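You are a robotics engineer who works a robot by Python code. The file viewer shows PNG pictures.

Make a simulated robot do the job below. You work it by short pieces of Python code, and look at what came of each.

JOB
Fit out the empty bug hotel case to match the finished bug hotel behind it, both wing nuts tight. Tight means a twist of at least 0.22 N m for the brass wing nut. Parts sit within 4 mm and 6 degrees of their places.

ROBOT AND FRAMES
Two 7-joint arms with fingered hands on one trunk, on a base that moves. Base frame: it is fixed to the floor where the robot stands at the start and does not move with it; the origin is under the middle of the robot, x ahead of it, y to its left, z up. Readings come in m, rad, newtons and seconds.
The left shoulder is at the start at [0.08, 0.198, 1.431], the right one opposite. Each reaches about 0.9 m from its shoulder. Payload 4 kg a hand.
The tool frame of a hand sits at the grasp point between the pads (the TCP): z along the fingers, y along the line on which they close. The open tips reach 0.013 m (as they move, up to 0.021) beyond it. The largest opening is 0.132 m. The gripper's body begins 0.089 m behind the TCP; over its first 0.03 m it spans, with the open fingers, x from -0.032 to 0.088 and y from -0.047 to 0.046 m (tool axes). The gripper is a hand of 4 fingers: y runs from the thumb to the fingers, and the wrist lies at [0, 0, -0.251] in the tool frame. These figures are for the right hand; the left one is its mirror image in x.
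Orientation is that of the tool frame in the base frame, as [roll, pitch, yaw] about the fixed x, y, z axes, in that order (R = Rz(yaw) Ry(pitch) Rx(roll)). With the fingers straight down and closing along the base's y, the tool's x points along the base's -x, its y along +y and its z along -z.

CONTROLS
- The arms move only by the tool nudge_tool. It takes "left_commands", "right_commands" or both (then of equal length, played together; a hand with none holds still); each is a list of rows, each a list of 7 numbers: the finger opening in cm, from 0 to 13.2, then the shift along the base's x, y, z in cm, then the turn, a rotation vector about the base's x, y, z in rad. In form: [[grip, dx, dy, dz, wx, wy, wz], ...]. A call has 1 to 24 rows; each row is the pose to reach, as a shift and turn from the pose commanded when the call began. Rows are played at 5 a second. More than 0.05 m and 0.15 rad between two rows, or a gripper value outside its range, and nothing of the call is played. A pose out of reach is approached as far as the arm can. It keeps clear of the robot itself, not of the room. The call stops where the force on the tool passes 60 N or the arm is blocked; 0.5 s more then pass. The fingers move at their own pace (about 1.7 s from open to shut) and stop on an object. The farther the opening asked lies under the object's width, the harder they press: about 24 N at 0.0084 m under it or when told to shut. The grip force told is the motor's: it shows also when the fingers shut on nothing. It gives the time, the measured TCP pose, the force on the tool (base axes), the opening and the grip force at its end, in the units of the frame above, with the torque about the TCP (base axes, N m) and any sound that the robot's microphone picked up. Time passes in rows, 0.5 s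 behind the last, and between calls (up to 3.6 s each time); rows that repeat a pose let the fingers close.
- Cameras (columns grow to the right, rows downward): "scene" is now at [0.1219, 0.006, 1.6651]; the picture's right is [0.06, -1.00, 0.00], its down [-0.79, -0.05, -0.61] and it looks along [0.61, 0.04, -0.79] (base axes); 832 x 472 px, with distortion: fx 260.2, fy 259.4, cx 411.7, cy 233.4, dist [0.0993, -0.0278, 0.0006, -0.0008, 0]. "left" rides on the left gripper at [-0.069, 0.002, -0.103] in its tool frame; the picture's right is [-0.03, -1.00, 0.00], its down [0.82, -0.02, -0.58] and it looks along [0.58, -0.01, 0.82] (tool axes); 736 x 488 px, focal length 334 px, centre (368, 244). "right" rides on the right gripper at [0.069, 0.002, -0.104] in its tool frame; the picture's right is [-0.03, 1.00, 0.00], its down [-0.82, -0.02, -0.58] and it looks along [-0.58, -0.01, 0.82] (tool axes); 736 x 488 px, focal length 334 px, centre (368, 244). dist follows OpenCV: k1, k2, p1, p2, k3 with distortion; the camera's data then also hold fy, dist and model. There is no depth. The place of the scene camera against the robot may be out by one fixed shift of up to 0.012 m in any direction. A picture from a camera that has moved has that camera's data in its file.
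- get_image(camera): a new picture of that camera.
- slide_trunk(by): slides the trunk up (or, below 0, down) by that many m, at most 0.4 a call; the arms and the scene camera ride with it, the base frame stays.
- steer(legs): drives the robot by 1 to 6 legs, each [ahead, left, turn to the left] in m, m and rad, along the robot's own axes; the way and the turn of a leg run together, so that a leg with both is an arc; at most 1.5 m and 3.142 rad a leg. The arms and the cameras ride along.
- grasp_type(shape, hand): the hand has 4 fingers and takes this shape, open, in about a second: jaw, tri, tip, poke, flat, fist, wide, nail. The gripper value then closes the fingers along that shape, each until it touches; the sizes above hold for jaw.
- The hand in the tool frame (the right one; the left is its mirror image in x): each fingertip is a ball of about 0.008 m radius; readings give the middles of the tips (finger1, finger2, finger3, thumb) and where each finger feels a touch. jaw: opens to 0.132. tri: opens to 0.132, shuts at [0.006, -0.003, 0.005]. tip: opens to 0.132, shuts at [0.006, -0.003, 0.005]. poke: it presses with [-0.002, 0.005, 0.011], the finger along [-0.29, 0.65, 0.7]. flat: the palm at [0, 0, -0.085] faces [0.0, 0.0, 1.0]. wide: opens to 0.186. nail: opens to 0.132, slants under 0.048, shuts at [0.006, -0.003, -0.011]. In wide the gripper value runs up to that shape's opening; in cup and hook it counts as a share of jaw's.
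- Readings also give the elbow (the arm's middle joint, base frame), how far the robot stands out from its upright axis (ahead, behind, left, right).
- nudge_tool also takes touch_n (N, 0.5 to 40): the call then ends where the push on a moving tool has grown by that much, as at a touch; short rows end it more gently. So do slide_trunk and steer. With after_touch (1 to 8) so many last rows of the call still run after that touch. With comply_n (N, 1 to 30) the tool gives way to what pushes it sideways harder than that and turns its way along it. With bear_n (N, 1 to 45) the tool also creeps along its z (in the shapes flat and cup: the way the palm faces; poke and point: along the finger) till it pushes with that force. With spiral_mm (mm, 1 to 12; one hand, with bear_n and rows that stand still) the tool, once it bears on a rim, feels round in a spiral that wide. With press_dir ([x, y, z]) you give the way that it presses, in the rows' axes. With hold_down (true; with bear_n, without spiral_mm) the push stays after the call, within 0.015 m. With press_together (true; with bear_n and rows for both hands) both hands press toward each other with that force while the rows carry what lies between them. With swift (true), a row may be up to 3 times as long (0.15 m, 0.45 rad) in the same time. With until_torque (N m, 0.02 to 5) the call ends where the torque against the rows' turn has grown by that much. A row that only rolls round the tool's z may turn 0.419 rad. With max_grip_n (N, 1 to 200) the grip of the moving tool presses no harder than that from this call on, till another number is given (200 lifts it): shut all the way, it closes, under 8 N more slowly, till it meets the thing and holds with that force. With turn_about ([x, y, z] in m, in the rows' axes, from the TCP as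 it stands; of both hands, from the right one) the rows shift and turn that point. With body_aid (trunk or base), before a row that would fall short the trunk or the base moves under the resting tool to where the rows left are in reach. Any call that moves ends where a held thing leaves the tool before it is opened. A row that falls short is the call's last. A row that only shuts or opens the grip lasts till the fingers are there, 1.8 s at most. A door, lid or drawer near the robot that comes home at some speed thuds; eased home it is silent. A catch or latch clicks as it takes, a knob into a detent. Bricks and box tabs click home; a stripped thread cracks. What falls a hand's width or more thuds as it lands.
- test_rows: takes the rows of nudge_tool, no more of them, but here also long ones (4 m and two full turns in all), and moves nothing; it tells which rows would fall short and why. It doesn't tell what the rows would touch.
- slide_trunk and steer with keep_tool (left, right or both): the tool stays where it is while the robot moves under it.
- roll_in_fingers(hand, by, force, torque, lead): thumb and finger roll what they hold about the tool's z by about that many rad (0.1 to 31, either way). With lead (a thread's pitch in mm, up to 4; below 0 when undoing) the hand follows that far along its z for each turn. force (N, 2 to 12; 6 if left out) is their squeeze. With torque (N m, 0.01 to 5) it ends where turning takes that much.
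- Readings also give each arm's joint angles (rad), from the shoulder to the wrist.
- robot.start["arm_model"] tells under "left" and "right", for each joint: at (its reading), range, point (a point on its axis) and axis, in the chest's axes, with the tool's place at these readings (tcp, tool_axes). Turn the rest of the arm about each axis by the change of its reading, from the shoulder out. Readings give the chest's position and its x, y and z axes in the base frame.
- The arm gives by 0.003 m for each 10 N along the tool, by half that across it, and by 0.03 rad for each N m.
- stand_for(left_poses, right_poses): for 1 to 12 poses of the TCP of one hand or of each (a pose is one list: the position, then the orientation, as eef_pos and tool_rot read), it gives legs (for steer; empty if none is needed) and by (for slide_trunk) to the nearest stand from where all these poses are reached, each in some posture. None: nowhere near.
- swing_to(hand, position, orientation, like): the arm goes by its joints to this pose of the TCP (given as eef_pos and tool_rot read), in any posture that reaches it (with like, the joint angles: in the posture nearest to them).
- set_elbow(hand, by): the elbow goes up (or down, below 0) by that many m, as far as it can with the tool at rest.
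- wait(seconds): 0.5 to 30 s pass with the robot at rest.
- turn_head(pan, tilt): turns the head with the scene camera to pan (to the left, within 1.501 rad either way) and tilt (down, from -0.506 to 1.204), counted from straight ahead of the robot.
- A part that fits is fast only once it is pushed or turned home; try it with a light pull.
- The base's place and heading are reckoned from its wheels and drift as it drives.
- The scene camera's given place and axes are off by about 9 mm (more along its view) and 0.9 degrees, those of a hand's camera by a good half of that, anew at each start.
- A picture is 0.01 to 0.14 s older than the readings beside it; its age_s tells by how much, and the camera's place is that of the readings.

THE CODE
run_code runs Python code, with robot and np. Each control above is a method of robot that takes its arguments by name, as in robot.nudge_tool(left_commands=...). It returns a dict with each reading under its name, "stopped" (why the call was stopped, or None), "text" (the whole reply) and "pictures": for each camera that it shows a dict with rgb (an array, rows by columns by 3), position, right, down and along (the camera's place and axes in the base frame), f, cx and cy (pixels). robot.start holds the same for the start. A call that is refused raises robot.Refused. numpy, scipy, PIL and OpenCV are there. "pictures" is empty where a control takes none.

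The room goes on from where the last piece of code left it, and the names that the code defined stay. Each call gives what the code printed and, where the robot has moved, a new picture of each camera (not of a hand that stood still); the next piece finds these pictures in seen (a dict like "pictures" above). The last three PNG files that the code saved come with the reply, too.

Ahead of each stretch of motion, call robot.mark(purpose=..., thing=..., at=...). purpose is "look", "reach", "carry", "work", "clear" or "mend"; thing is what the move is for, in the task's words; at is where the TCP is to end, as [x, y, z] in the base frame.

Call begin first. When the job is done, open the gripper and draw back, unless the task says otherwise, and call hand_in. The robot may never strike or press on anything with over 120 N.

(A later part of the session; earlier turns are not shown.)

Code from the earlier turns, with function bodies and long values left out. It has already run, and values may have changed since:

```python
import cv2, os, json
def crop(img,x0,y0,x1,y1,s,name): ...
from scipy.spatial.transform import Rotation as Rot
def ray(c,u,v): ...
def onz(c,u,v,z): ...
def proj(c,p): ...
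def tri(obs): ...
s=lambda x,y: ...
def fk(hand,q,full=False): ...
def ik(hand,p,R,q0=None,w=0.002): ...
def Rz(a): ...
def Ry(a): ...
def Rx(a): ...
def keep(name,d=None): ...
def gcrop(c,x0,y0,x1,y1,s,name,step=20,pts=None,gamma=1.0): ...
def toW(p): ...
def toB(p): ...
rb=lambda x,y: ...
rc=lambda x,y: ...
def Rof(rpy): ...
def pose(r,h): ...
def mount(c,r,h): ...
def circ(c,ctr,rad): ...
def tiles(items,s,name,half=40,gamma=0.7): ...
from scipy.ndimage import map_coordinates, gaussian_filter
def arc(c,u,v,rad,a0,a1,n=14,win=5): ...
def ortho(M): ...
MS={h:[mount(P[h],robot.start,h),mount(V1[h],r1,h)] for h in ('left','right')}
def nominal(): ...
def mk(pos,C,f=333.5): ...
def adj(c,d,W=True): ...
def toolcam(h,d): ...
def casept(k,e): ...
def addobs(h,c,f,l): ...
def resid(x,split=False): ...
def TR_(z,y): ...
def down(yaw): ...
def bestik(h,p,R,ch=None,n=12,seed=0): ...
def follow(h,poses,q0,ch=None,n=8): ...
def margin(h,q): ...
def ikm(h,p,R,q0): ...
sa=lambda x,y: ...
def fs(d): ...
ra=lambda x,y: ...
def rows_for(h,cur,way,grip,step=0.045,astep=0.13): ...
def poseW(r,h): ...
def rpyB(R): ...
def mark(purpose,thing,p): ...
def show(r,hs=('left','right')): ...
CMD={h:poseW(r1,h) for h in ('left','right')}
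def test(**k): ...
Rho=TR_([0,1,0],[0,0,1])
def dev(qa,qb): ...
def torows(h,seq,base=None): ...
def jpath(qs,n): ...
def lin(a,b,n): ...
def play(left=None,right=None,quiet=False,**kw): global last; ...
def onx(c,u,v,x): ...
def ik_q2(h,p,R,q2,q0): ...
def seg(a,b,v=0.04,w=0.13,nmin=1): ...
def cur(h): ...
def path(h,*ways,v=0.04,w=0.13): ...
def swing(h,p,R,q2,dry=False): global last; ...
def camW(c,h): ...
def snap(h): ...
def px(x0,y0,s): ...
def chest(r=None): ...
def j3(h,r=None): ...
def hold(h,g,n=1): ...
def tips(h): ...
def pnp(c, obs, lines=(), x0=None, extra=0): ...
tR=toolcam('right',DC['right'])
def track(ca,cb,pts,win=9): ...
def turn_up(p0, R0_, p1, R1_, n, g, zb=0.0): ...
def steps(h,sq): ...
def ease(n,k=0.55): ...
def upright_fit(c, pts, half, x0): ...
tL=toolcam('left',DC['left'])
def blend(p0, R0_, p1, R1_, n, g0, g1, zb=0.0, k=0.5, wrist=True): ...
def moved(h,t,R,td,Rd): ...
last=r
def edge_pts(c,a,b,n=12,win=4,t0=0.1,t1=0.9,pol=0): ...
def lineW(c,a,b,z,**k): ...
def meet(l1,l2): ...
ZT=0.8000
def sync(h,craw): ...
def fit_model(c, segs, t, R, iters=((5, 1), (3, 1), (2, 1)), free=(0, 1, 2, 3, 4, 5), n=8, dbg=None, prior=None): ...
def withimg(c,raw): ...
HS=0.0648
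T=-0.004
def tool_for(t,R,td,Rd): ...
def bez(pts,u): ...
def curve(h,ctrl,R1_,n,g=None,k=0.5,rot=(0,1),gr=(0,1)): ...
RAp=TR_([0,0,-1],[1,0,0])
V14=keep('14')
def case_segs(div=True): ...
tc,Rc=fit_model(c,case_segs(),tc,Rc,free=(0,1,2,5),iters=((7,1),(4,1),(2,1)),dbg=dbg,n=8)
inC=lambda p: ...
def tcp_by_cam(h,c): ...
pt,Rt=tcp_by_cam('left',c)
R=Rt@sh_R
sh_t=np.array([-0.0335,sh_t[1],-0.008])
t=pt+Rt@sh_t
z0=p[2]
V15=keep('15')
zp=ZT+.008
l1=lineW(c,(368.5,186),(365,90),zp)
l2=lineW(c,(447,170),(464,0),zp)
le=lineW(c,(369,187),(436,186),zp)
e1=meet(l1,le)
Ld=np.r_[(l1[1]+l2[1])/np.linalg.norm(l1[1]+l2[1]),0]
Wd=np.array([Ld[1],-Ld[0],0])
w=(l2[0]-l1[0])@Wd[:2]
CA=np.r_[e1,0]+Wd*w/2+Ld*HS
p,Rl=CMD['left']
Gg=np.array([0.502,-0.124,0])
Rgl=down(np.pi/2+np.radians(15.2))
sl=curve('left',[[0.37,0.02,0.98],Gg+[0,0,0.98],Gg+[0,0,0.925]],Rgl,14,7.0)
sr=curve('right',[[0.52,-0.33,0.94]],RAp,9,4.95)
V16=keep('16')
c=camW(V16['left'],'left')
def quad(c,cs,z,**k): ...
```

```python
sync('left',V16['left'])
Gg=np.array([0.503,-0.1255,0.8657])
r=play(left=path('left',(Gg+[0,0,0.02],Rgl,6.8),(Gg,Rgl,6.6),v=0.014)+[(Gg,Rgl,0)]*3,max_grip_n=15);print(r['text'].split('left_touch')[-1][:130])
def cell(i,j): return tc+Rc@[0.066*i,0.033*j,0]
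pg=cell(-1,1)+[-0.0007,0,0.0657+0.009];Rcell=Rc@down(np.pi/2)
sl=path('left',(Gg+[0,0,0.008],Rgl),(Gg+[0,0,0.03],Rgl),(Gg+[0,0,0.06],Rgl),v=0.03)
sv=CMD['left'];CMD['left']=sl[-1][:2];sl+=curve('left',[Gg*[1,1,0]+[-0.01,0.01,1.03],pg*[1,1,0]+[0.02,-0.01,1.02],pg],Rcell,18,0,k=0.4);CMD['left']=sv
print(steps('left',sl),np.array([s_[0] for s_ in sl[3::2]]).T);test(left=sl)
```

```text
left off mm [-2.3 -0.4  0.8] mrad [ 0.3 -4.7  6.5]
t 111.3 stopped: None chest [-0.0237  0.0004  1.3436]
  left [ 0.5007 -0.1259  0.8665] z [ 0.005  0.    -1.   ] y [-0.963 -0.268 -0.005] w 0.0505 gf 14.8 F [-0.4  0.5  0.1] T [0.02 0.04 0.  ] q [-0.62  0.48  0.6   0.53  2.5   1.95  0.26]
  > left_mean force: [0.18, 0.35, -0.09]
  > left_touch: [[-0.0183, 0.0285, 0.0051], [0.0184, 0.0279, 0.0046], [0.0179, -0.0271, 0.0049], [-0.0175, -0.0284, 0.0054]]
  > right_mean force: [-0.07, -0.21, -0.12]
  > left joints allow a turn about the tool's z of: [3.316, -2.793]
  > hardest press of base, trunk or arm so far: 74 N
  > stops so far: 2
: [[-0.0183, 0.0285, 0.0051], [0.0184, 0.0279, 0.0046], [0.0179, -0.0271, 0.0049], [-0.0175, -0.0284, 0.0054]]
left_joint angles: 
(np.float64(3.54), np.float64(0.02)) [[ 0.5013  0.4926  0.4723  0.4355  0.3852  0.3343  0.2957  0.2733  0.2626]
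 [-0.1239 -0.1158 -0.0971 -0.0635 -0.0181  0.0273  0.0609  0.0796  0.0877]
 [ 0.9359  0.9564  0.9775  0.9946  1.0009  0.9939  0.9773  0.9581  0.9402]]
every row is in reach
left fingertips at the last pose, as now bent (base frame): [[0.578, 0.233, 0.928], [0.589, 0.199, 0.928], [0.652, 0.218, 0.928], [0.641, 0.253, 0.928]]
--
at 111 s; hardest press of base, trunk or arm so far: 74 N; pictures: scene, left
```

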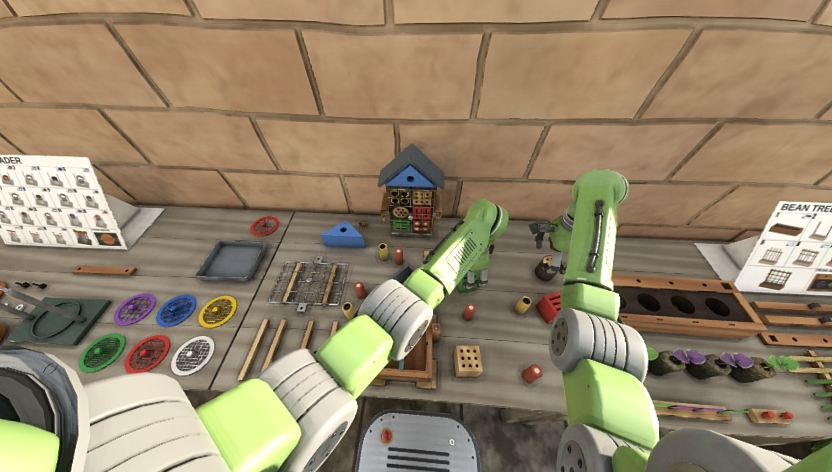

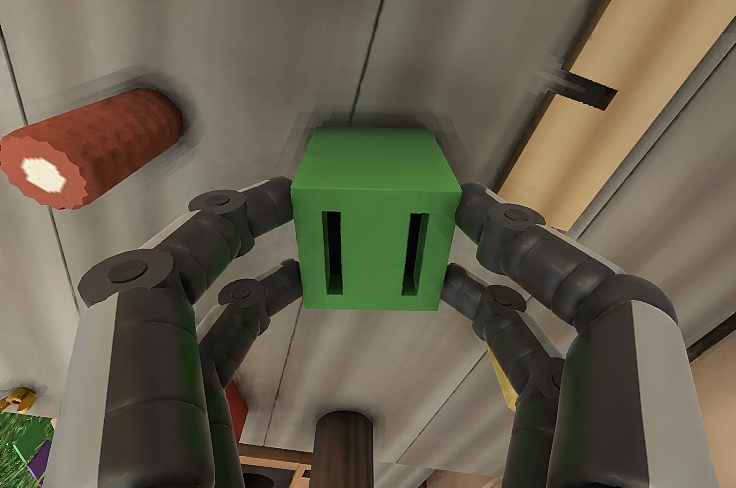

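```python
GA=CA-0.032*Ld;RgA=TR_([0,0,-1],Wd)
sr=hold('right',4.95,9)+curve('right',[[0.55,-0.2,0.94],[0.575,-0.10,0.92],[0.58,-0.092,0.885]],RgA,12,4.95)
mark('carry','green block',pg-[0,0,0.059])
r=play(left=sl,right=sr);print(j3('right'),j3('left'))
```

```text
left off mm [-2.7  2.6  1.5] mrad [-2.   2.6  7.9]
  right off mm [ 0.3 -1.4  0.3] mrad [ 2.   1.6 -4.9]
t 116.7 stopped: None chest [-0.0237  0.0022  1.343 ]
  left [0.2572 0.0919 0.933 ] z [-0.003 -0.002 -1.   ] y [-1.    -0.014  0.003] w 0.0505 gf 15.1 F [ 0.2 -0.4 -1.4] T [-0.03  0.02  0.04] q [-0.48 -1.08  1.34  1.67  2.16  2.5  -0.48]
  right [ 0.5803 -0.0934  0.8853] z [-0.002  0.002 -1.   ] y [ 1.    -0.001 -0.002] w 0.0501 gf 0.1 F [-0.6  0.2 -0.2] T [0.01 0.01 0.  ] q [-0.19  0.4   0.68  0.61  0.7  -2.07  0.89]
  > left_touch: [[-0.0184, 0.0285, 0.005], [0.0177, 0.0289, 0.005], [0.0183, -0.0281, 0.0048], [-0.0183, -0.0282, 0.0056]]
  > left joints allow a turn about the tool's z of: [2.618, -3.665]
  > right joints allow a turn about the tool's z of: [2.269, -4.014]
  > hardest press of base, trunk or arm so far: 74 N
  > stops so far: 2
[ 0.1425 -0.1853 -0.1545] [-0.0523  0.2658 -0.0798]
at 117 s; hardest press of base, trunk or arm so far: 74 N; pictures: scene, right, left
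```

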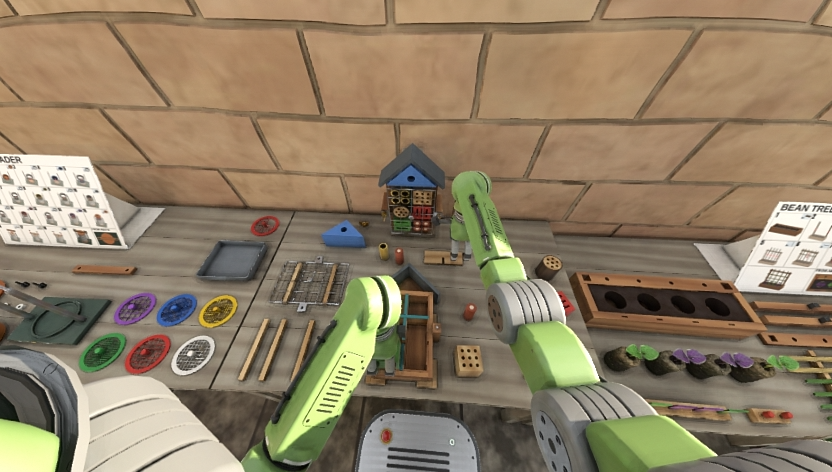

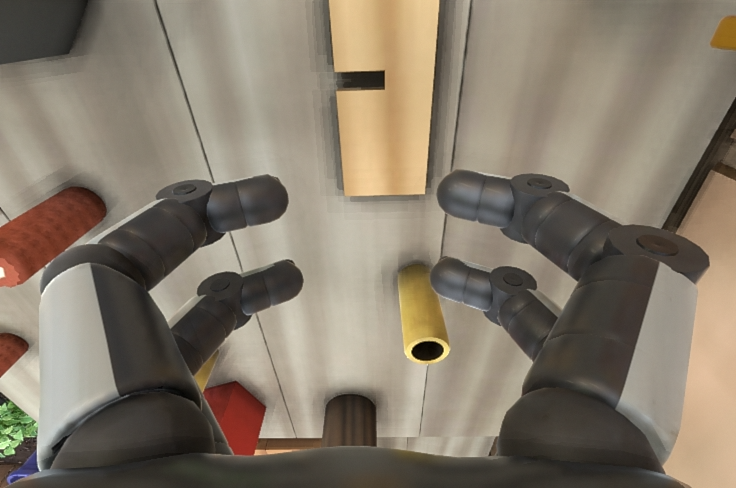

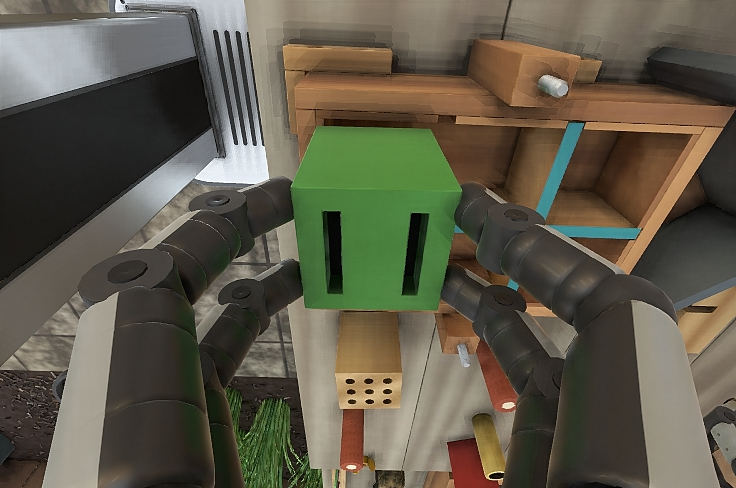

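```python
V17=keep('17')
for h in MS: MS[h].append(mount(V17[h],last,h))
def handmask(raw):
    im=gaussian_filter(raw['rgb'].astype(float),(1,1,0));mx=im.max(2);mn=im.min(2)
    m=((mx<105)&((mx-mn)<0.30*mx+4)).astype(np.uint8);m=cv2.morphologyEx(m,cv2.MORPH_OPEN,np.ones((7,7),np.uint8));return cv2.dilate(m,np.ones((13,13),np.uint8))>0
def vis_segs(c,segs,t,R,mask,step=0.012):
    out=[]
    for p0,p1 in segs:
        p0=np.array(p0,float);p1=np.array(p1,float);n=max(1,int(round(np.linalg.norm(p1-p0)/step)))
        for i in range(n):
            a=p0+(p1-p0)*i/n;b=p0+(p1-p0)*(i+1)/n;P3=np.array([a,(a+b)/2,b])@R.T+t
            if ((P3-c['position'])@c['along']).min()<0.03: continue
            uv=proj(c,P3).round().astype(int)
            if (uv[:,0]>3).all() and (uv[:,0]<732).all() and (uv[:,1]>3).all() and (uv[:,1]<484).all() and not mask[uv[:,1],uv[:,0]].any(): out.append((a,b))
    return out
def hullmask(c,P3,d=5):
    m=np.zeros((488,736),np.uint8);P3=np.array(P3)
    if ((P3-c['position'])@c['along']).min()<0.02: return m>0
    cv2.fillConvexPoly(m,cv2.convexHull(proj(c,P3).round().astype(np.int32)),1);return cv2.dilate(m,np.ones((2*d+1,2*d+1),np.uint8))>0
def boxpts(t,R,s=0.0275,hh=0.068): return [t+R@[x*s,y*s,z] for x in(-1,1) for y in(-1,1) for z in (0,-hh)]
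def shelf_segs(i):
    return [((0.033*i+s_*.004,y0,0),(0.033*i+s_*.004,y1,0)) for s_ in(1,-1) for y0,y1 in((-.06,-.006),(.006,.06))]
def postmask(c,t,R):
    return hullmask(c,[t+R@[x,y,z] for x in(-.012,.012) for y in(.076,.096) for z in(0,.036)],2)|hullmask(c,[t+R@[x,-y,z] for x in(-.012,.012) for y in(.076,.096) for z in(0,.036)],2)
def fit_case(c,mask,extra=(),free=(0,1,2,5),name=None):
    S=vis_segs(c,case_segs()+list(extra),tc,Rc,mask|postmask(c,tc,Rc));dbg=[]
    t,R=fit_model(c,S,tc,Rc,free=free,iters=((7,1),(4,1),(2,1)),n=3,dbg=dbg,prior=[.004,.004,.002,.01,.01,.01])
    print('  case',t,np.degrees(np.arctan2(R[1,0],R[0,0])).round(2))
    if name: gcrop(c,0,0,736,488,2,name,pts=dbg,gamma=0.8,step=50)
    return t,R
c=camW(V17['left'],'left')
# block in the tool: z up frame, x away from the camera
s_=0.0275;f=lambda u,v:(u,v)
bs=[((-s_,-s_,0),(-s_,s_,0)),((s_,-s_,0),(s_,s_,0)),((-.008,-s_,0),(.008,-s_,0)),((-.008,s_,0),(.008,s_,0)),((-s_,-s_,-.068),(-s_,s_,-.068)),((-s_,-s_,-.068),(-s_,-s_,-.012)),((-s_,s_,-.068),(-s_,s_,-.012))]
dbg=[];bt,bR=fit_model(withimg(tL,V17['left']),bs,np.array([0,0,-0.002]),Rx(np.pi),dbg=dbg);print(bt,Rot.from_matrix(bR@Rx(np.pi)).as_rotvec(degrees=True));gcrop(c,270,110,490,330,4,'b.png',pts=dbg)
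pt,Rt=tcp_by_cam('left',c);t=pt+Rt@bt;R=Rt@bR
tc,Rc=fit_case(c,handmask(c)|hullmask(c,boxpts(t,R)),shelf_segs(1),name='a.png')
print('bottom middle in case',(inC(t+R@[0,0,-.068])*1000).round(1),Rot.from_matrix(Rc.T@R@Rz(np.pi/2)).as_rotvec(degrees=True))
```

```text
fit: 52/56 inliers, rms 0.36, shift mm [ 1.1 -0.3  0.4] deg [-0.32 -0.13 -0.25]
[ 0.0011 -0.0003 -0.0016] [-0.3215 -0.128  -0.2465]
  fit: 123/126 inliers, rms 0.26, shift mm [ 0.1 -0.1 -0.1] deg [ 0.    0.   -0.17]
  case [0.3269 0.0566 0.8566] 0.17
bottom middle in case [-69.8  33.9   9.2] [0.0732 0.4579 0.8648]
at 117 s; hardest press of base, trunk or arm so far: 74 N; pictures: b.png, a.png
```

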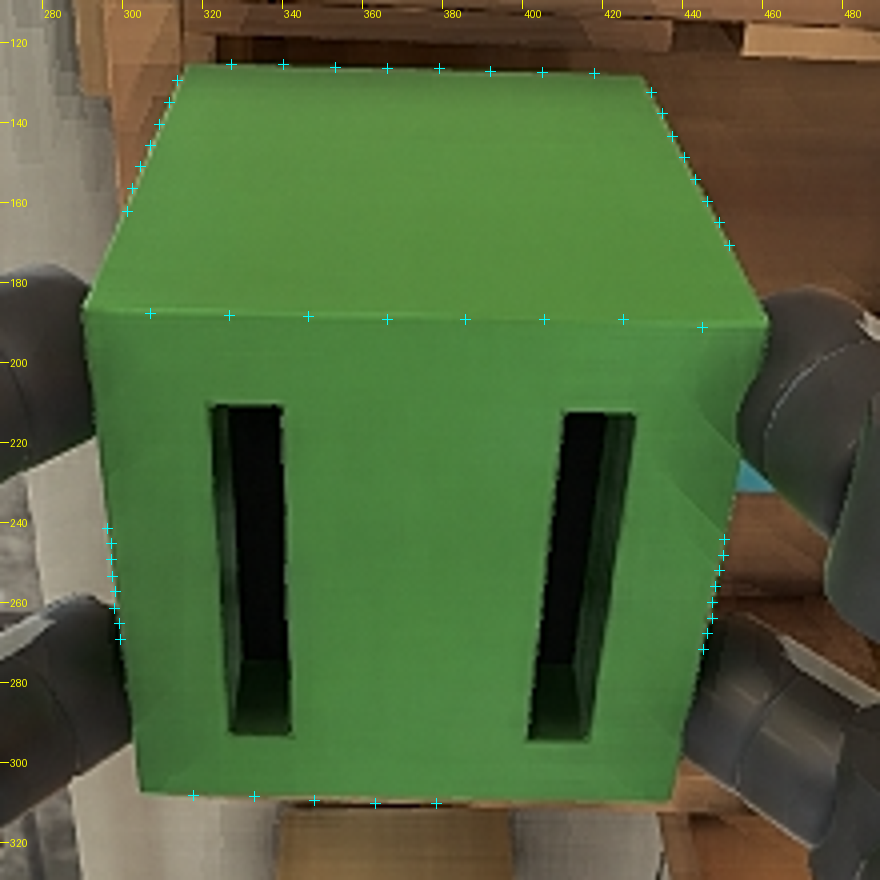

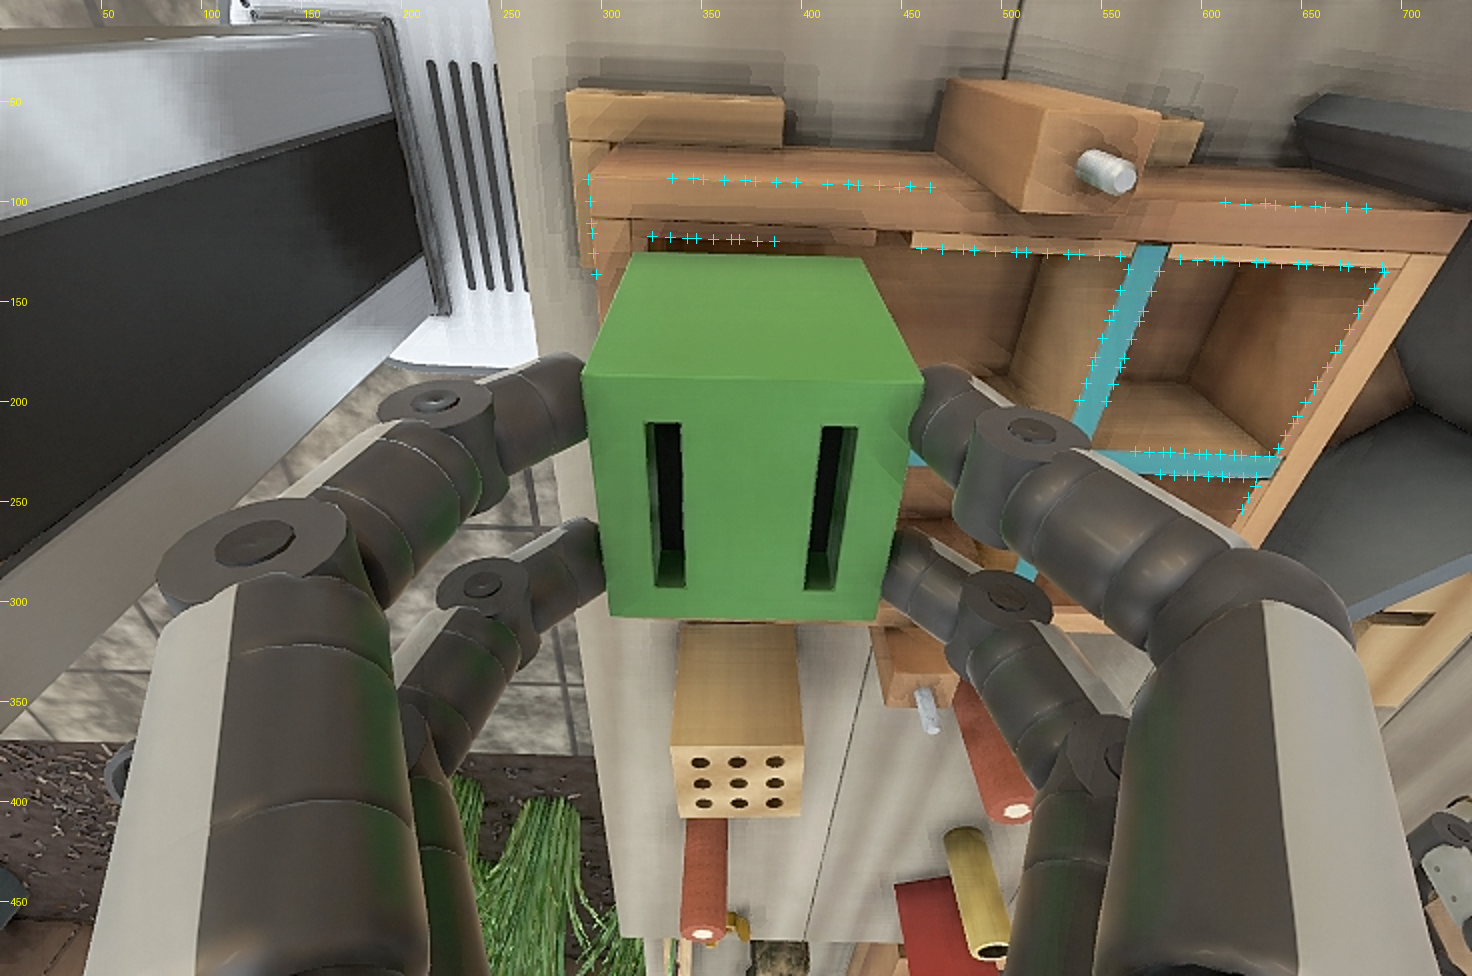

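```python
def insert(h,t,R,cx,cy,Rd,height,g=0,above=0.004,depth=0.05,touch=4,extra=0.004):
    p,Rn=moved(h,t,R,tc+Rc@[cx,cy,height+above],Rc@Rd);print('  correction',((p-CMD[h][0])*1000).round(1))
    z0=p[2];p0=CMD[h][0]
    sq=[(np.r_[p[:2],(p0[2]+z0)/2 if p0[2]-z0<0.012 else z0+0.006],Rn,g),(p,Rn,g)]
    sq+=lin(sq[-1],(p-[0,0,depth+above+extra],Rn,g),int((depth+above+extra)/0.005)+1)
    r=play(**{h:sq},touch_n=touch);print('  went under the rim by',z0-CMD[h][0][2]-above);CMD[h]=(CMD[h][0],Rn);return r
r=insert('left',t,R,-0.0665,0.033,Rz(-np.pi/2),0.068)
```

```text
correction [ 2.7 -0.8 -5.2]
  left off mm [-1.4  3.9  6.4] mrad [-0.7  2.4  7. ]
t 120.2 stopped: stopped in row 14 (left hand): the force on the tool changed by as much as was asked; the commanded pose now lies on the row's line, as far along as the tool got chest [-0.0234  0.0022  1.343 ]
  left [0.2613 0.0924 0.8747] z [ 0.006 -0.002 -1.   ] y [-1.     0.002 -0.006] w 0.0505 gf 14.5 F [-0.4 -0.1 -0.9] T [-0.01 -0.01 -0.01] q [-0.48 -0.94  1.1   1.66  2.3   2.29 -0.35]
  > left_touch: [[-0.0181, 0.0278, 0.0049], [0.0178, 0.0271, 0.0047], [0.0179, -0.0278, 0.0051], [-0.0182, -0.0282, 0.0048]]
  > left joints allow a turn about the tool's z of: [2.793, -3.665]
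  > hardest press of base, trunk or arm so far: 74 N
  > stops so far: 2
  > stopped in row 14 (left hand): the force on the tool changed by as much as was asked; the commanded pose now lies on the row's line, as far along as the tool got
  went under the rim by 0.047560329603225315
at 120 s; hardest press of base, trunk or arm so far: 74 N; pictures: scene, left
```

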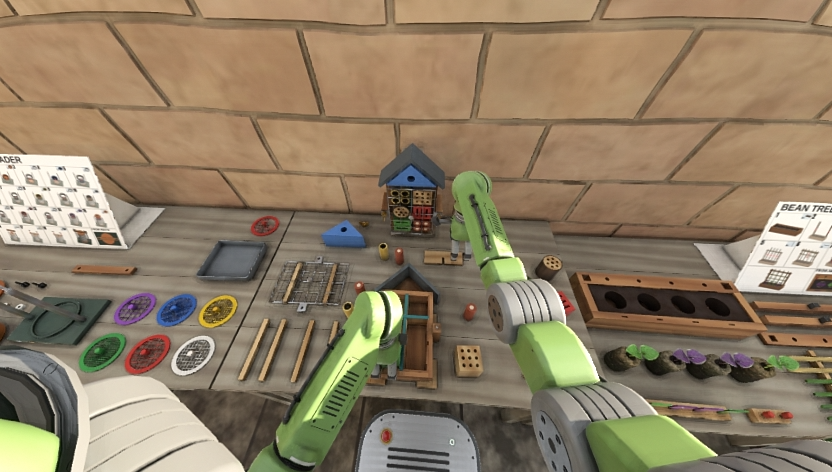

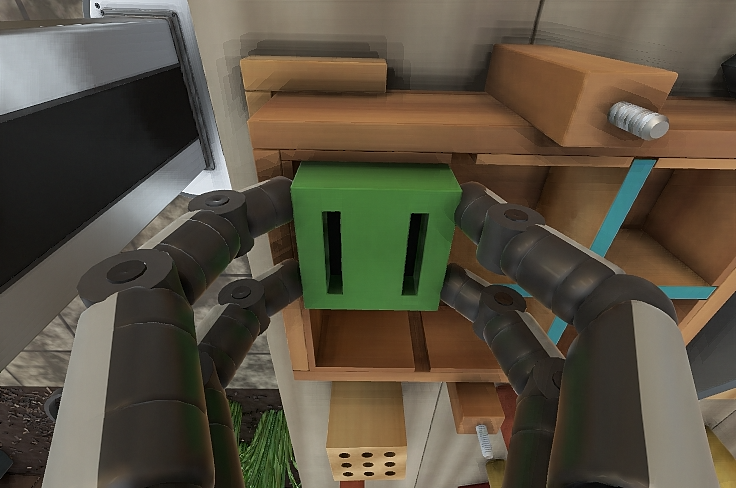

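```python
c=camW(seen['left'],'left')
bs2=bs[:4];bt2,bR2=fit_model(withimg(tL,seen['left']),bs2,bt,bR,free=(0,1,2,5))
pt,Rt=tcp_by_cam('left',c);t=pt+Rt@bt2;R=Rt@bR2
tc,Rc=fit_case(c,handmask(c)|hullmask(c,boxpts(t,R,hh=0.02)),shelf_segs(1))
print('top middle',(inC(t)*1000).round(1),'bottom middle in case',(inC(t+R@[0,0,-.068])*1000).round(1),Rot.from_matrix(Rc.T@R@Rz(np.pi/2)).as_rotvec(degrees=True))
```

```text
fit: 29/32 inliers, rms 0.36, shift mm [-0.   0.1  0.1] deg [ 0.    0.   -0.54]
  fit: 105/120 inliers, rms 0.37, shift mm [0.7 0.2 0.7] deg [ 0.  0. -0.]
  case [0.3276 0.0568 0.8574] 0.16
top middle [-65.1  32.9  19.1] bottom middle in case [-65.   32.9 -48.9] [-0.0131 -0.0253  0.4059]
at 120 s; hardest press of base, trunk or arm so far: 74 N; pictures: none, as the robot has not moved
```

```python
p,Rl=CMD['left'];p2=p+[-0.0016,0,-0.0010];Rl=Rz(-0.005)@Rl
r=play(left=[(p+[-0.0016,0,0],Rl,0),(p2,Rl,0),(p2,Rl,0)],quiet=True);print(r['left_force'])
mark('clear','green block',[0.36,0.12,1.04])
r=play(left=[(p2,Rl,6.4),(p2+[0,0,0.004],Rl,6.4),(p2+[0,0,0.03],Rl,6.4)],quiet=True)
# right: measure shelf 2 again from its hover picture
c=camW(V17['right'],'right')
l1=lineW(c,(344,194),(337,92),zp);l2=lineW(c,(425.5,193),(439,0),zp);le=lineW(c,(345,195.5),(425,194.5),zp);e1=meet(l1,le)
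Ld=np.r_[(l1[1]+l2[1])/np.linalg.norm(l1[1]+l2[1]),0];Wd=np.array([Ld[1],-Ld[0],0]);w=(l2[0]-l1[0])@Wd[:2];CA=np.r_[e1,0]+Wd*w/2+Ld*HS;print('shelf 2',CA,w,np.degrees(np.arctan2(Wd[1],Wd[0])))
sync('right',V17['right']);G=CA-0.032*Ld;Rg=TR_([0,0,-1],Wd)
mark('reach','second shelf',G+[0,0,0.797])
sl=curve('left',[[0.27,0.09,0.99],[0.37,0.12,1.03]],down(np.pi),14,3.6,k=0.2)
sr=curve('right',[G+[0,-0.003,0.85],G+[0,0,0.83],G+[0,0,0.812]],Rg,10,4.95);print(steps('left',sl))
r=play(left=sl,right=sr);print(j3('left'))
r=play(right=path('right',(G+[0,0,0.790],Rg),v=0.004),touch_n=3)
```

```text
[0.8, 0.3, 1.3]
shelf 2 [ 0.591  -0.0545  0.    ] 0.050190656929823455 0.13711022438014017
(np.float64(1.48), np.float64(0.135))
  left off mm [-44.5 -16.4 -25.6] mrad [   0.3  -11.4 -403. ]
  right off mm [-0.6  0.6 -0.6] mrad [ 2.   1.6 -3.2]
t 126.2 stopped: None chest [-0.0235  0.0023  1.343 ]
  left [0.3255 0.1036 1.0044] z [ 0.011 -0.002 -1.   ] y [-0.392 -0.92  -0.003] w 0.0413 gf 0.0 F [-0.2  0.3 -0.1] T [0.   0.01 0.02] q [-0.34 -0.95  1.65  1.38  1.82  2.88  0.2 ]
  right [ 0.5904 -0.0858  0.8114] z [-0.002  0.002 -1.   ] y [ 1.    -0.001 -0.002] w 0.0501 gf 0.0 F [ 0.3  0.  -0.3] T [-0.01  0.01  0.02] q [-0.2   0.58  0.38  0.5   0.54 -1.75  0.74]
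  > left hand out of reach, approached as far as the arm can: row 11 (row 11: joint 3, 6 at its end (1 is at the shoulder); short by 0.014 m and 0.105 rad)
  > left joints allow a turn about the tool's z of: [3.142, -2.793]
  > right joints allow a turn about the tool's z of: [2.269, -3.665]
  > hardest press of base, trunk or arm so far: 74 N
  > stops so far: 2
[-0.0502  0.2426 -0.0977]
  right off mm [ 1.2  0.5 10.4] mrad [ 2.   1.6 -3.2]
t 127.8 stopped: stopped in row 6 (right hand): the force on the tool changed by as much as was asked; the commanded pose now lies on the row's line, as far along as the tool got chest [-0.0233  0.0025  1.3441]
  right [ 0.5923 -0.086   0.8004] z [-0.002  0.002 -1.   ] y [ 1.    -0.001 -0.002] w 0.0501 gf 0.1 F [0.3 0.3 0.9] T [-0.03 -0.    0.01] q [-0.2   0.62  0.32  0.47  0.52 -1.69  0.71]
  > right_touch: [-, [-0.0189, 0.0291, -0.0023], -, -]
  > right joints allow a turn about the tool's z of: [2.269, -3.665]
  > hardest press of base, trunk or arm so far: 74 N
  > stops so far: 2
  > stopped in row 6 (right hand): the force on the tool changed by as much as was asked; the commanded pose now lies on the row's line, as far along as the tool got
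at 128 s; hardest press of base, trunk or arm so far: 74 N; pictures: scene, right, left
```

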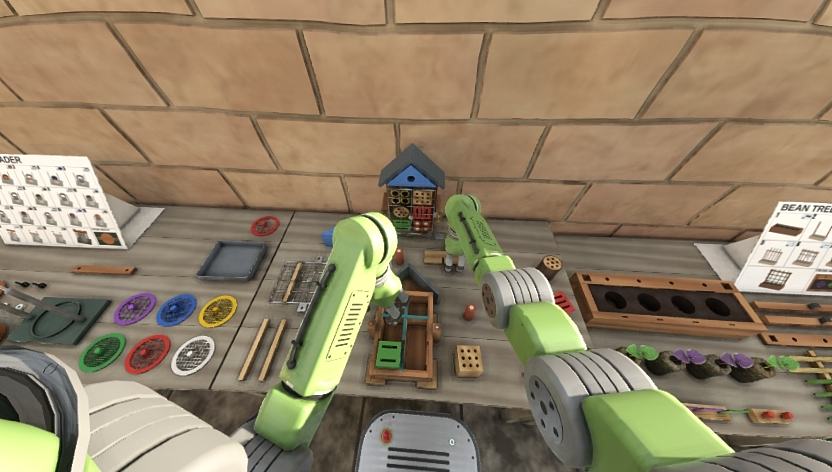

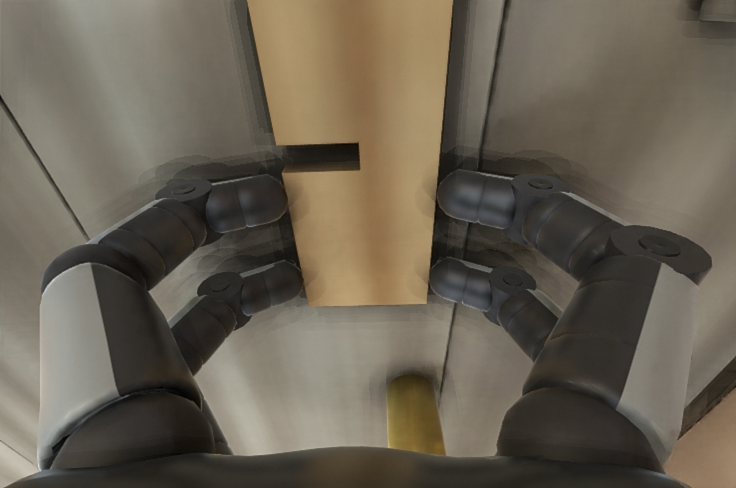

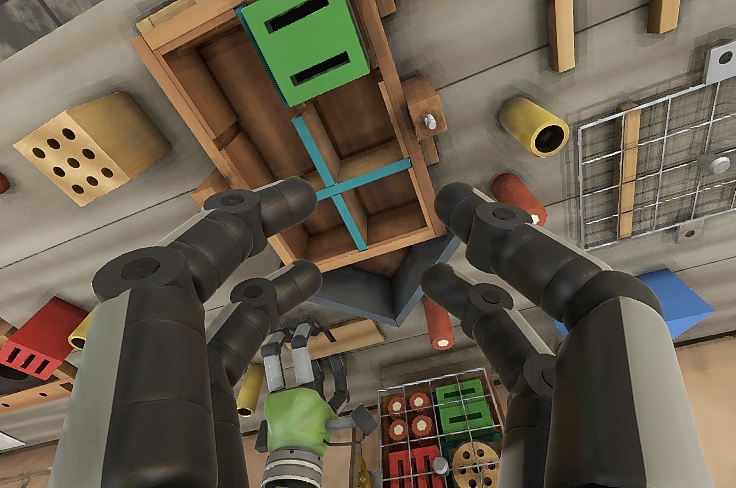

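```python
V18=keep('18')
p=CMD['right'][0].copy();CMD['right']=(p,Rg)
r=play(right=[(p-[0,0,0.002],Rg,4.95),(p-[0,0,0.0036],Rg,4.95),(p-[0,0,0.0036],Rg,4.95)]+[(p-[0,0,0.0043],Rg,0)]*4,max_grip_n=6)
mark('carry','second shelf',[0.49,0.048,0.985])
p=CMD['right'][0]
r=play(right=[(p+[0,0,z],Rg,0) for z in (0.006,0.014,0.022,0.03)])
```

```text
right off mm [-0.7  0.4  2.1] mrad [ 2.  -0.6 -3.2]
t 129.2 stopped: None chest [-0.0246  0.0033  1.3446]
  right [ 0.5916 -0.0855  0.7982] z [ 0.001  0.002 -1.   ] y [ 1.    -0.001  0.001] w 0.0475 gf 6.2 F [ 0.7 -0.   4.6] T [ 0.01  0.01 -0.04] q [-0.2   0.62  0.31  0.47  0.51 -1.68  0.71]
  > left_mean force: [0.05, 0.09, -0.21]
  > right_mean force: [0.51, 0.88, 5.55]
  > right_touch: [[0.0187, 0.0257, -0.0084], [-0.0191, 0.0259, -0.009], [-0.0188, -0.0244, -0.0095], [0.0176, -0.0256, -0.006]]
  > right joints allow a turn about the tool's z of: [2.269, -3.665]
  > hardest press of base, trunk or arm so far: 74 N
  > stops so far: 2
  right off mm [ 0.7 -0.4 -2.7] mrad [ 1.   1.6 -3.2]
t 130.5 stopped: None chest [-0.0241  0.003   1.3446]
  right [ 0.593  -0.0864  0.8234] z [-0.002  0.001 -1.   ] y [ 1.    -0.001 -0.002] w 0.0464 gf 5.8 F [-0.1 -0.2  0.7] T [ 0.03  0.01 -0.03] q [-0.2   0.55  0.43  0.5   0.56 -1.8   0.76]
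  > right_touch: [[0.0179, 0.023, -0.0111], [-0.0178, 0.0232, -0.0109], [-0.0176, -0.0258, -0.0045], [0.0187, -0.0267, -0.0024]]
  > right joints allow a turn about the tool's z of: [2.269, -3.84]
  > hardest press of base, trunk or arm so far: 74 N
  > stops so far: 2
at 130 s; hardest press of base, trunk or arm so far: 74 N; pictures: scene, right
```

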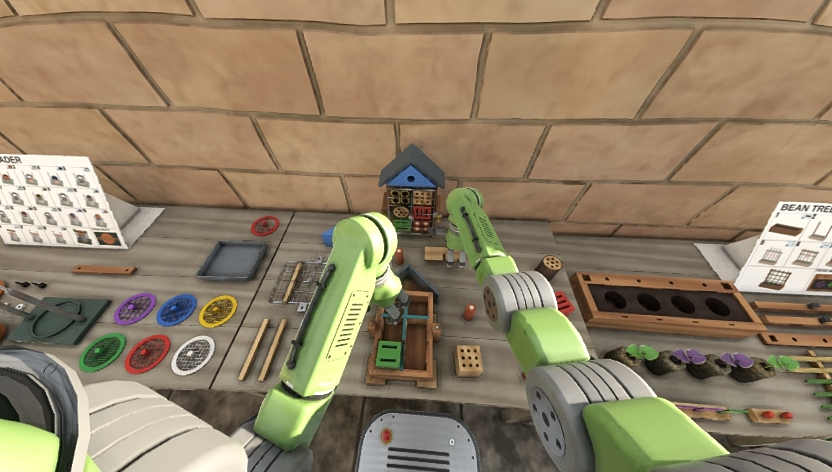

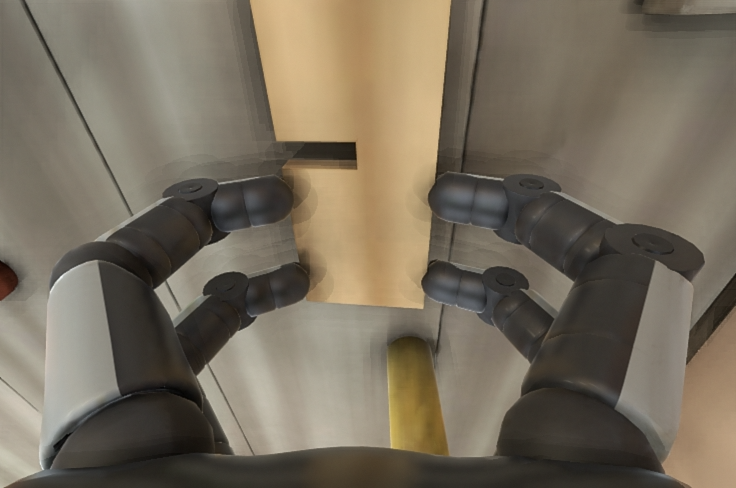

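```python
c19=seen['right'];ct=withimg(tR,c19)
segs=[((-HS,-.025,T),(-HS,.025,T)),((0.006,-.025,T),(0.035,-.025,T)),((-0.005,.025,T),(0.012,.025,T)),((0.012,.025,T),(0.035,.025,T)),((.0045,-0.001,T),(.0045,-.024,T)),((-.0045,-0.001,T),(-.0045,-.02,T)),((-.0045,0,T),(.0045,0,T)),((-0.040,-.025,T),(-0.026,-.025,T)),((-0.040,.025,T),(-0.024,.025,T))]
dbg=[];tp_t,tp_R=fit_model(ct,segs,np.array([0.0315,-0.001,-0.004]),Rot.from_rotvec([-5,0,0],degrees=True).as_matrix(),dbg=dbg,iters=((7,1),(3,1),(2,1)));print(tp_t,Rot.from_matrix(tp_R).as_rotvec(degrees=True))
Rdes=Rho;RA=Rdes@tp_R.T;Pc=np.array([0.495,0.045,0.988]);pA=Pc-RA@tp_t;print(pA)
p=CMD['right'][0];up=[(p+[-dx,0,z],Rg,0) for dx,z in ((0,0.012),(0.003,0.03),(0.012,0.052),(0.025,0.072),(0.04,0.088))]
sv=CMD['right'];CMD['right']=up[-1][:2];sr=curve('right',[[0.52,-0.13,0.97],[0.525,-0.07,0.99],pA],RA,23,0,k=0.4);CMD['right']=sv
sl=curve('left',[[0.42,0.15,1.0],[0.46,0.14,1.03],Pc+[-0.034,0.075,0.056]],down(0),23,3.6,k=0.15)
def handpts(p,R,w): return np.array([p+R@[x,s*y,z] for x in(-.018,.018) for s in(1,-1) for y,z in((w/2+.008,0),(w/2+.022,-.018),(.055,-.052))]+[p+R@[0,0,-.11]])
dm=[]
for a,b in zip(sr,sl):
    A1=np.vstack([handpts(a[0],a[1],.05),[a[0]+a[1]@(tp_t+tp_R@[x,y,0]) for x in(-HS,0,HS) for y in(-.025,.025)],a[0]+a[1]@[.069,0,-.104]]);B1=np.vstack([handpts(b[0],b[1],.04),b[0]+b[1]@[-.069,0,-.104]])
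    dm.append(np.linalg.norm(A1[:,None]-B1[None],axis=2).min())
print(np.round(dm,3),steps('left',sl));test(left=sl,right=sr)
test(left=[(Pc+[-0.034,0.075,0.056],down(0.02),3.6),(Pc+[-0.034,0,0.052],down(0.02),3.6),(Pc+[-0.034,0,0.017],down(0.02),3.6)])
```

```text
fit: 72/72 inliers, rms 0.34, shift mm [ 0.2  0.  -0.1] deg [-1.31 -0.58 -0.2 ]
[ 0.0317 -0.001  -0.0041] [-6.3091 -0.5757 -0.2254]
[0.5266 0.0495 0.9884]
[0.211 0.199 0.188 0.178 0.171 0.165 0.161 0.156 0.147 0.14  0.134 0.129 0.123 0.116 0.109 0.1   0.092 0.084 0.076 0.07  0.065 0.06  0.054] (np.float64(1.14), np.float64(0.137))
every row is in reach
left fingertips at the last pose, as now bent (base frame): [[0.81, 0.344, 1.04], [0.775, 0.334, 1.04], [0.791, 0.28, 1.04], [0.826, 0.289, 1.04]]
right fingertips at the last pose, as now bent (base frame): [[0.868, 0.25, 1.018], [0.902, 0.26, 1.017], [0.904, 0.254, 0.959], [0.869, 0.244, 0.958]]
--
left hand would fall short: row 1 (row 1: joint 3, 6 at its end (1 is at the shoulder); short by 0.125 m and 2.374 rad; another posture of the arm reaches the last pose; with body_aid the robot looks for a place from which the rows are in reach)
left fingertips at the last pose, as now bent (base frame): [[0.831, 0.272, 1.001], [0.796, 0.261, 1.001], [0.813, 0.208, 1.001], [0.848, 0.218, 1.001]]
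--
at 130 s; hardest press of base, trunk or arm so far: 74 N; pictures: scene
```

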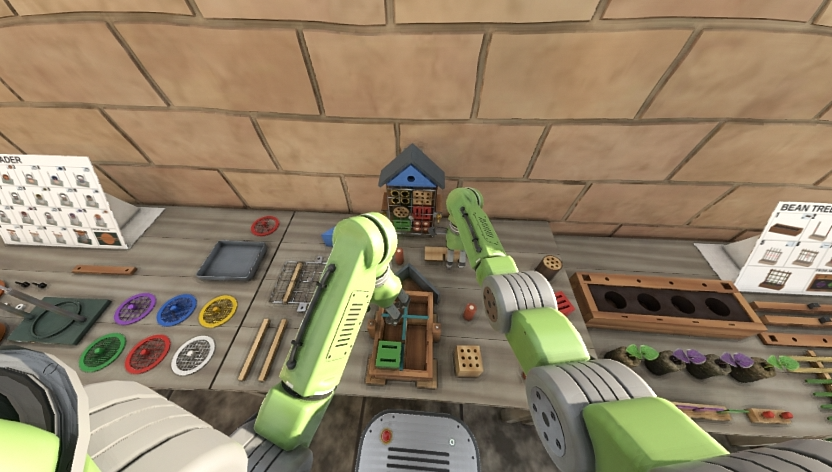

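```python
mark('carry','second shelf',pA)
r=play(right=up,quiet=True)
r=play(left=sl,right=sr);print(j3('right'),j3('left'))
if not r['stopped'] and np.linalg.norm(CMD['left'][0]-sl[-1][0])<0.003:
    mark('reach','second shelf',Pc+[-0.034,0,0.017])
    r=play(left=path('left',(Pc+[-0.034,0.02,0.055],down(0)),(Pc+[-0.034,0.0,0.052],down(0)),v=0.025))
```

```text
left off mm [-0.3 -0.6  0.9] mrad [-3.6  1.  -4.4]
  right off mm [-1.3 -0.8  0.5] mrad [ 0.9  1.5 -5.2]
t 137.2 stopped: None chest [-0.0235  0.0013  1.3427]
  left [0.4607 0.1194 1.0449] z [-0.001 -0.004 -1.   ] y [ 0.004  1.    -0.004] w 0.0349 gf 0.2 F [ 0.1  0.4 -0.2] T [ 0.02 -0.03 -0.02] q [-0.19 -0.28  1.69  0.64  1.91  2.8  -2.62]
  right [0.5254 0.0488 0.9889] z [-0.005  0.994 -0.109] y [0.005 0.109 0.994] w 0.0459 gf 6.1 F [ 0.2 -0.4  0. ] T [ 0.03  0.03 -0.01] q [ 0.01  0.19  0.54  0.77  2.08 -1.92 -1.02]
  > right_touch: [[0.0186, 0.0238, -0.0098], [-0.0175, 0.0244, -0.0104], [-0.0162, -0.026, -0.002], [0.019, -0.0261, -0.0017]]
  > left joints allow a turn about the tool's z of: [0.349, -5.585]
  > right joints allow a turn about the tool's z of: [4.189, -1.92]
  > hardest press of base, trunk or arm so far: 74 N
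  > stops so far: 2
[ 0.1103 -0.1981 -0.1646] [ 0.0332  0.2059 -0.1612]
  left off mm [ 1.8 -2.3 -0.8] mrad [-1.6  3.   0.6]
t 138.5 stopped: None chest [-0.0235  0.0004  1.3424]
  left [0.4628 0.0427 1.0392] z [-0.003 -0.002 -1.   ] y [-0.001  1.    -0.002] w 0.0349 gf 0.1 F [0.3 1.  0.6] T [ 0.01 -0.01 -0.02] q [-0.36 -0.15  1.56  0.64  1.9   2.8  -2.45]
  > right_touch: [[0.0179, 0.024, -0.0096], [-0.0181, 0.0237, -0.0104], [-0.0165, -0.0263, -0.002], [0.0186, -0.0255, -0.0018]]
  > left joints allow a turn about the tool's z of: [0.698, -5.411]
  > hardest press of base, trunk or arm so far: 74 N
  > stops so far: 2
at 138 s; hardest press of base, trunk or arm so far: 74 N; pictures: scene, right, left
```

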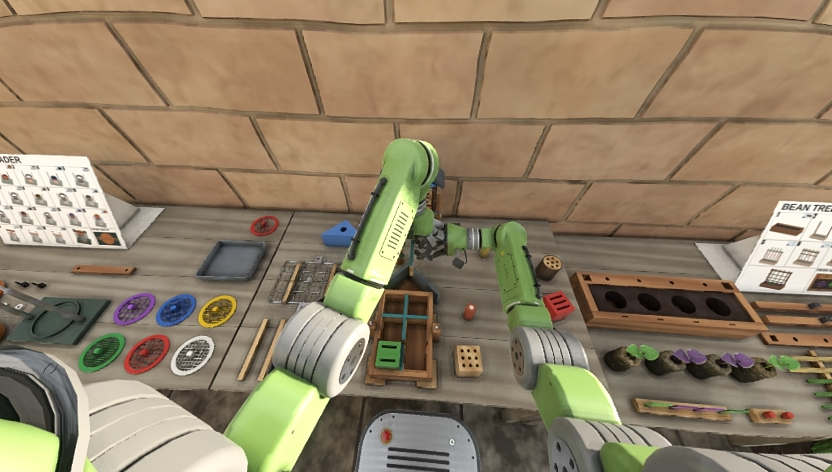

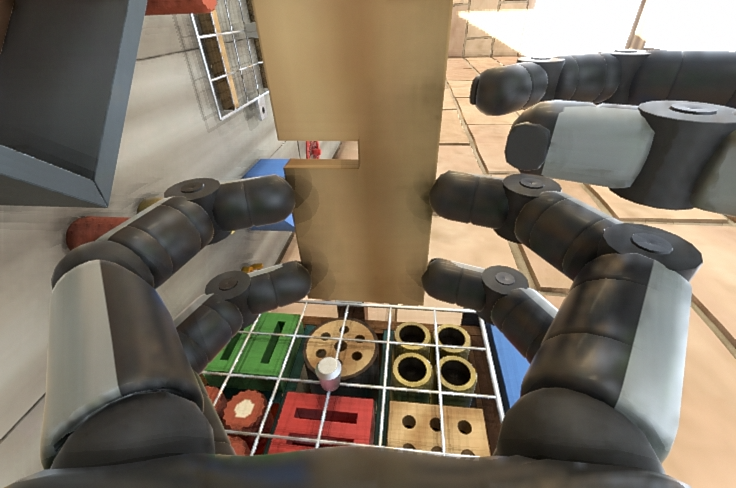

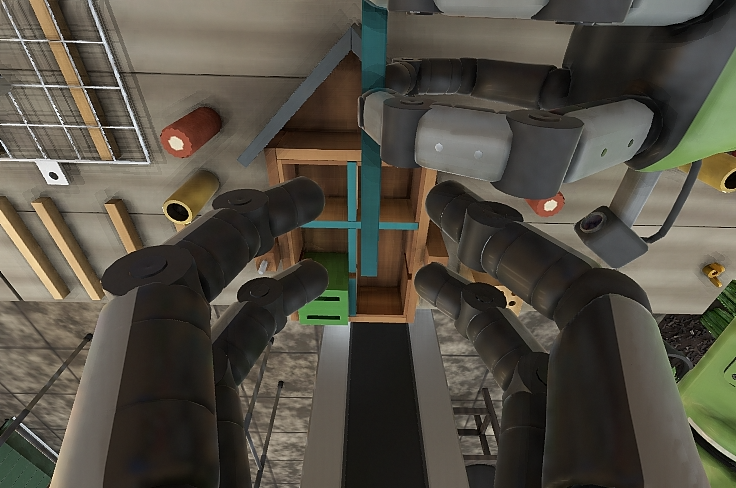

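```python
V19=keep('19');ct=withimg(tL,V19['left'])
pR,RR=poseW(last,'right');pL,RL=poseW(last,'left');t0=RL.T@(pR+RR@(tp_t+tp_R@[0,.025,0])-pL);print('by right hand',t0)
segs=[((HS,-.004,0),(HS,.004,0)),((0.005,-.004,0),(0.06,-.004,0)),((0.008,.004,0),(0.06,.004,0)),((-0.04,-.004,0),(-0.028,-.004,0)),((-0.04,.004,0),(-0.028,.004,0))]
dbg=[];t,R=fit_model(ct,segs,np.r_[t0[:2],t0[2]+0.001],Rx(np.pi),free=(0,1,5),iters=((6,1),(3,1),(2,1)),dbg=dbg);print(t,R.round(4));gcrop(V19['left'],320,0,430,290,3,'a.png',pts=dbg)
yo=t[1]-t[0]*R[1,0]
if abs(yo)<0.004 and abs(t[0]+0.033)<0.004:
    p=CMD['left'][0]+RL@[t[0]+0.0335,yo,t[2]+0.009];Rl=CMD['left'][1]@Rz(R[1,0])
    r=play(left=path('left',(p+[0,0,0.008],Rl,3.0),(p,Rl,2.0),v=0.016)+[(p,Rl,0)]*3,max_grip_n=20)
```

```text
by right hand [-0.0305  0.0018  0.0259]
  fit: 27/40 inliers, rms 0.32, shift mm [0.3 0.3 0. ] deg [0.   0.   0.43]
[-0.0302  0.0021  0.0269] [[ 1.      0.0076  0.    ]
 [ 0.0076 -1.     -0.    ]
 [ 0.      0.     -1.    ]]
  left off mm [ 1.  -0.9  1.2] mrad [-2.6  3.  -0.9]
t 141.4 stopped: None chest [-0.0241  0.0014  1.3436]
  left [0.4586 0.0464 1.0053] z [-0.003 -0.003 -1.   ] y [ 0.008  1.    -0.003] w 0.0099 gf 20.1 F [0.6 0.3 1.1] T [ 0.01  0.05 -0.01] q [-0.36 -0.2   1.45  0.76  2.02  2.68 -2.35]
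  > left_mean force: [0.31, -0.33, 0.3]
  > left_touch: [[-0.0168, 0.0042, 0.0027], [0.0185, 0.0033, 0.0026], [0.0178, -0.0054, 0.0029], [-0.0179, -0.0037, 0.0032]]
  > right_mean force: [-0.43, 0.06, 0.96]
  > right_touch: [[0.0183, 0.0244, -0.0084], [-0.0188, 0.0244, -0.0104], [-0.02, -0.0271, -0.0026], [0.0158, -0.0257, -0.0029]]
  > left joints allow a turn about the tool's z of: [0.698, -5.411]
  > hardest press of base, trunk or arm so far: 74 N
  > stops so far: 2
at 141 s; hardest press of base, trunk or arm so far: 74 N; pictures: scene, right, left, a.png
```

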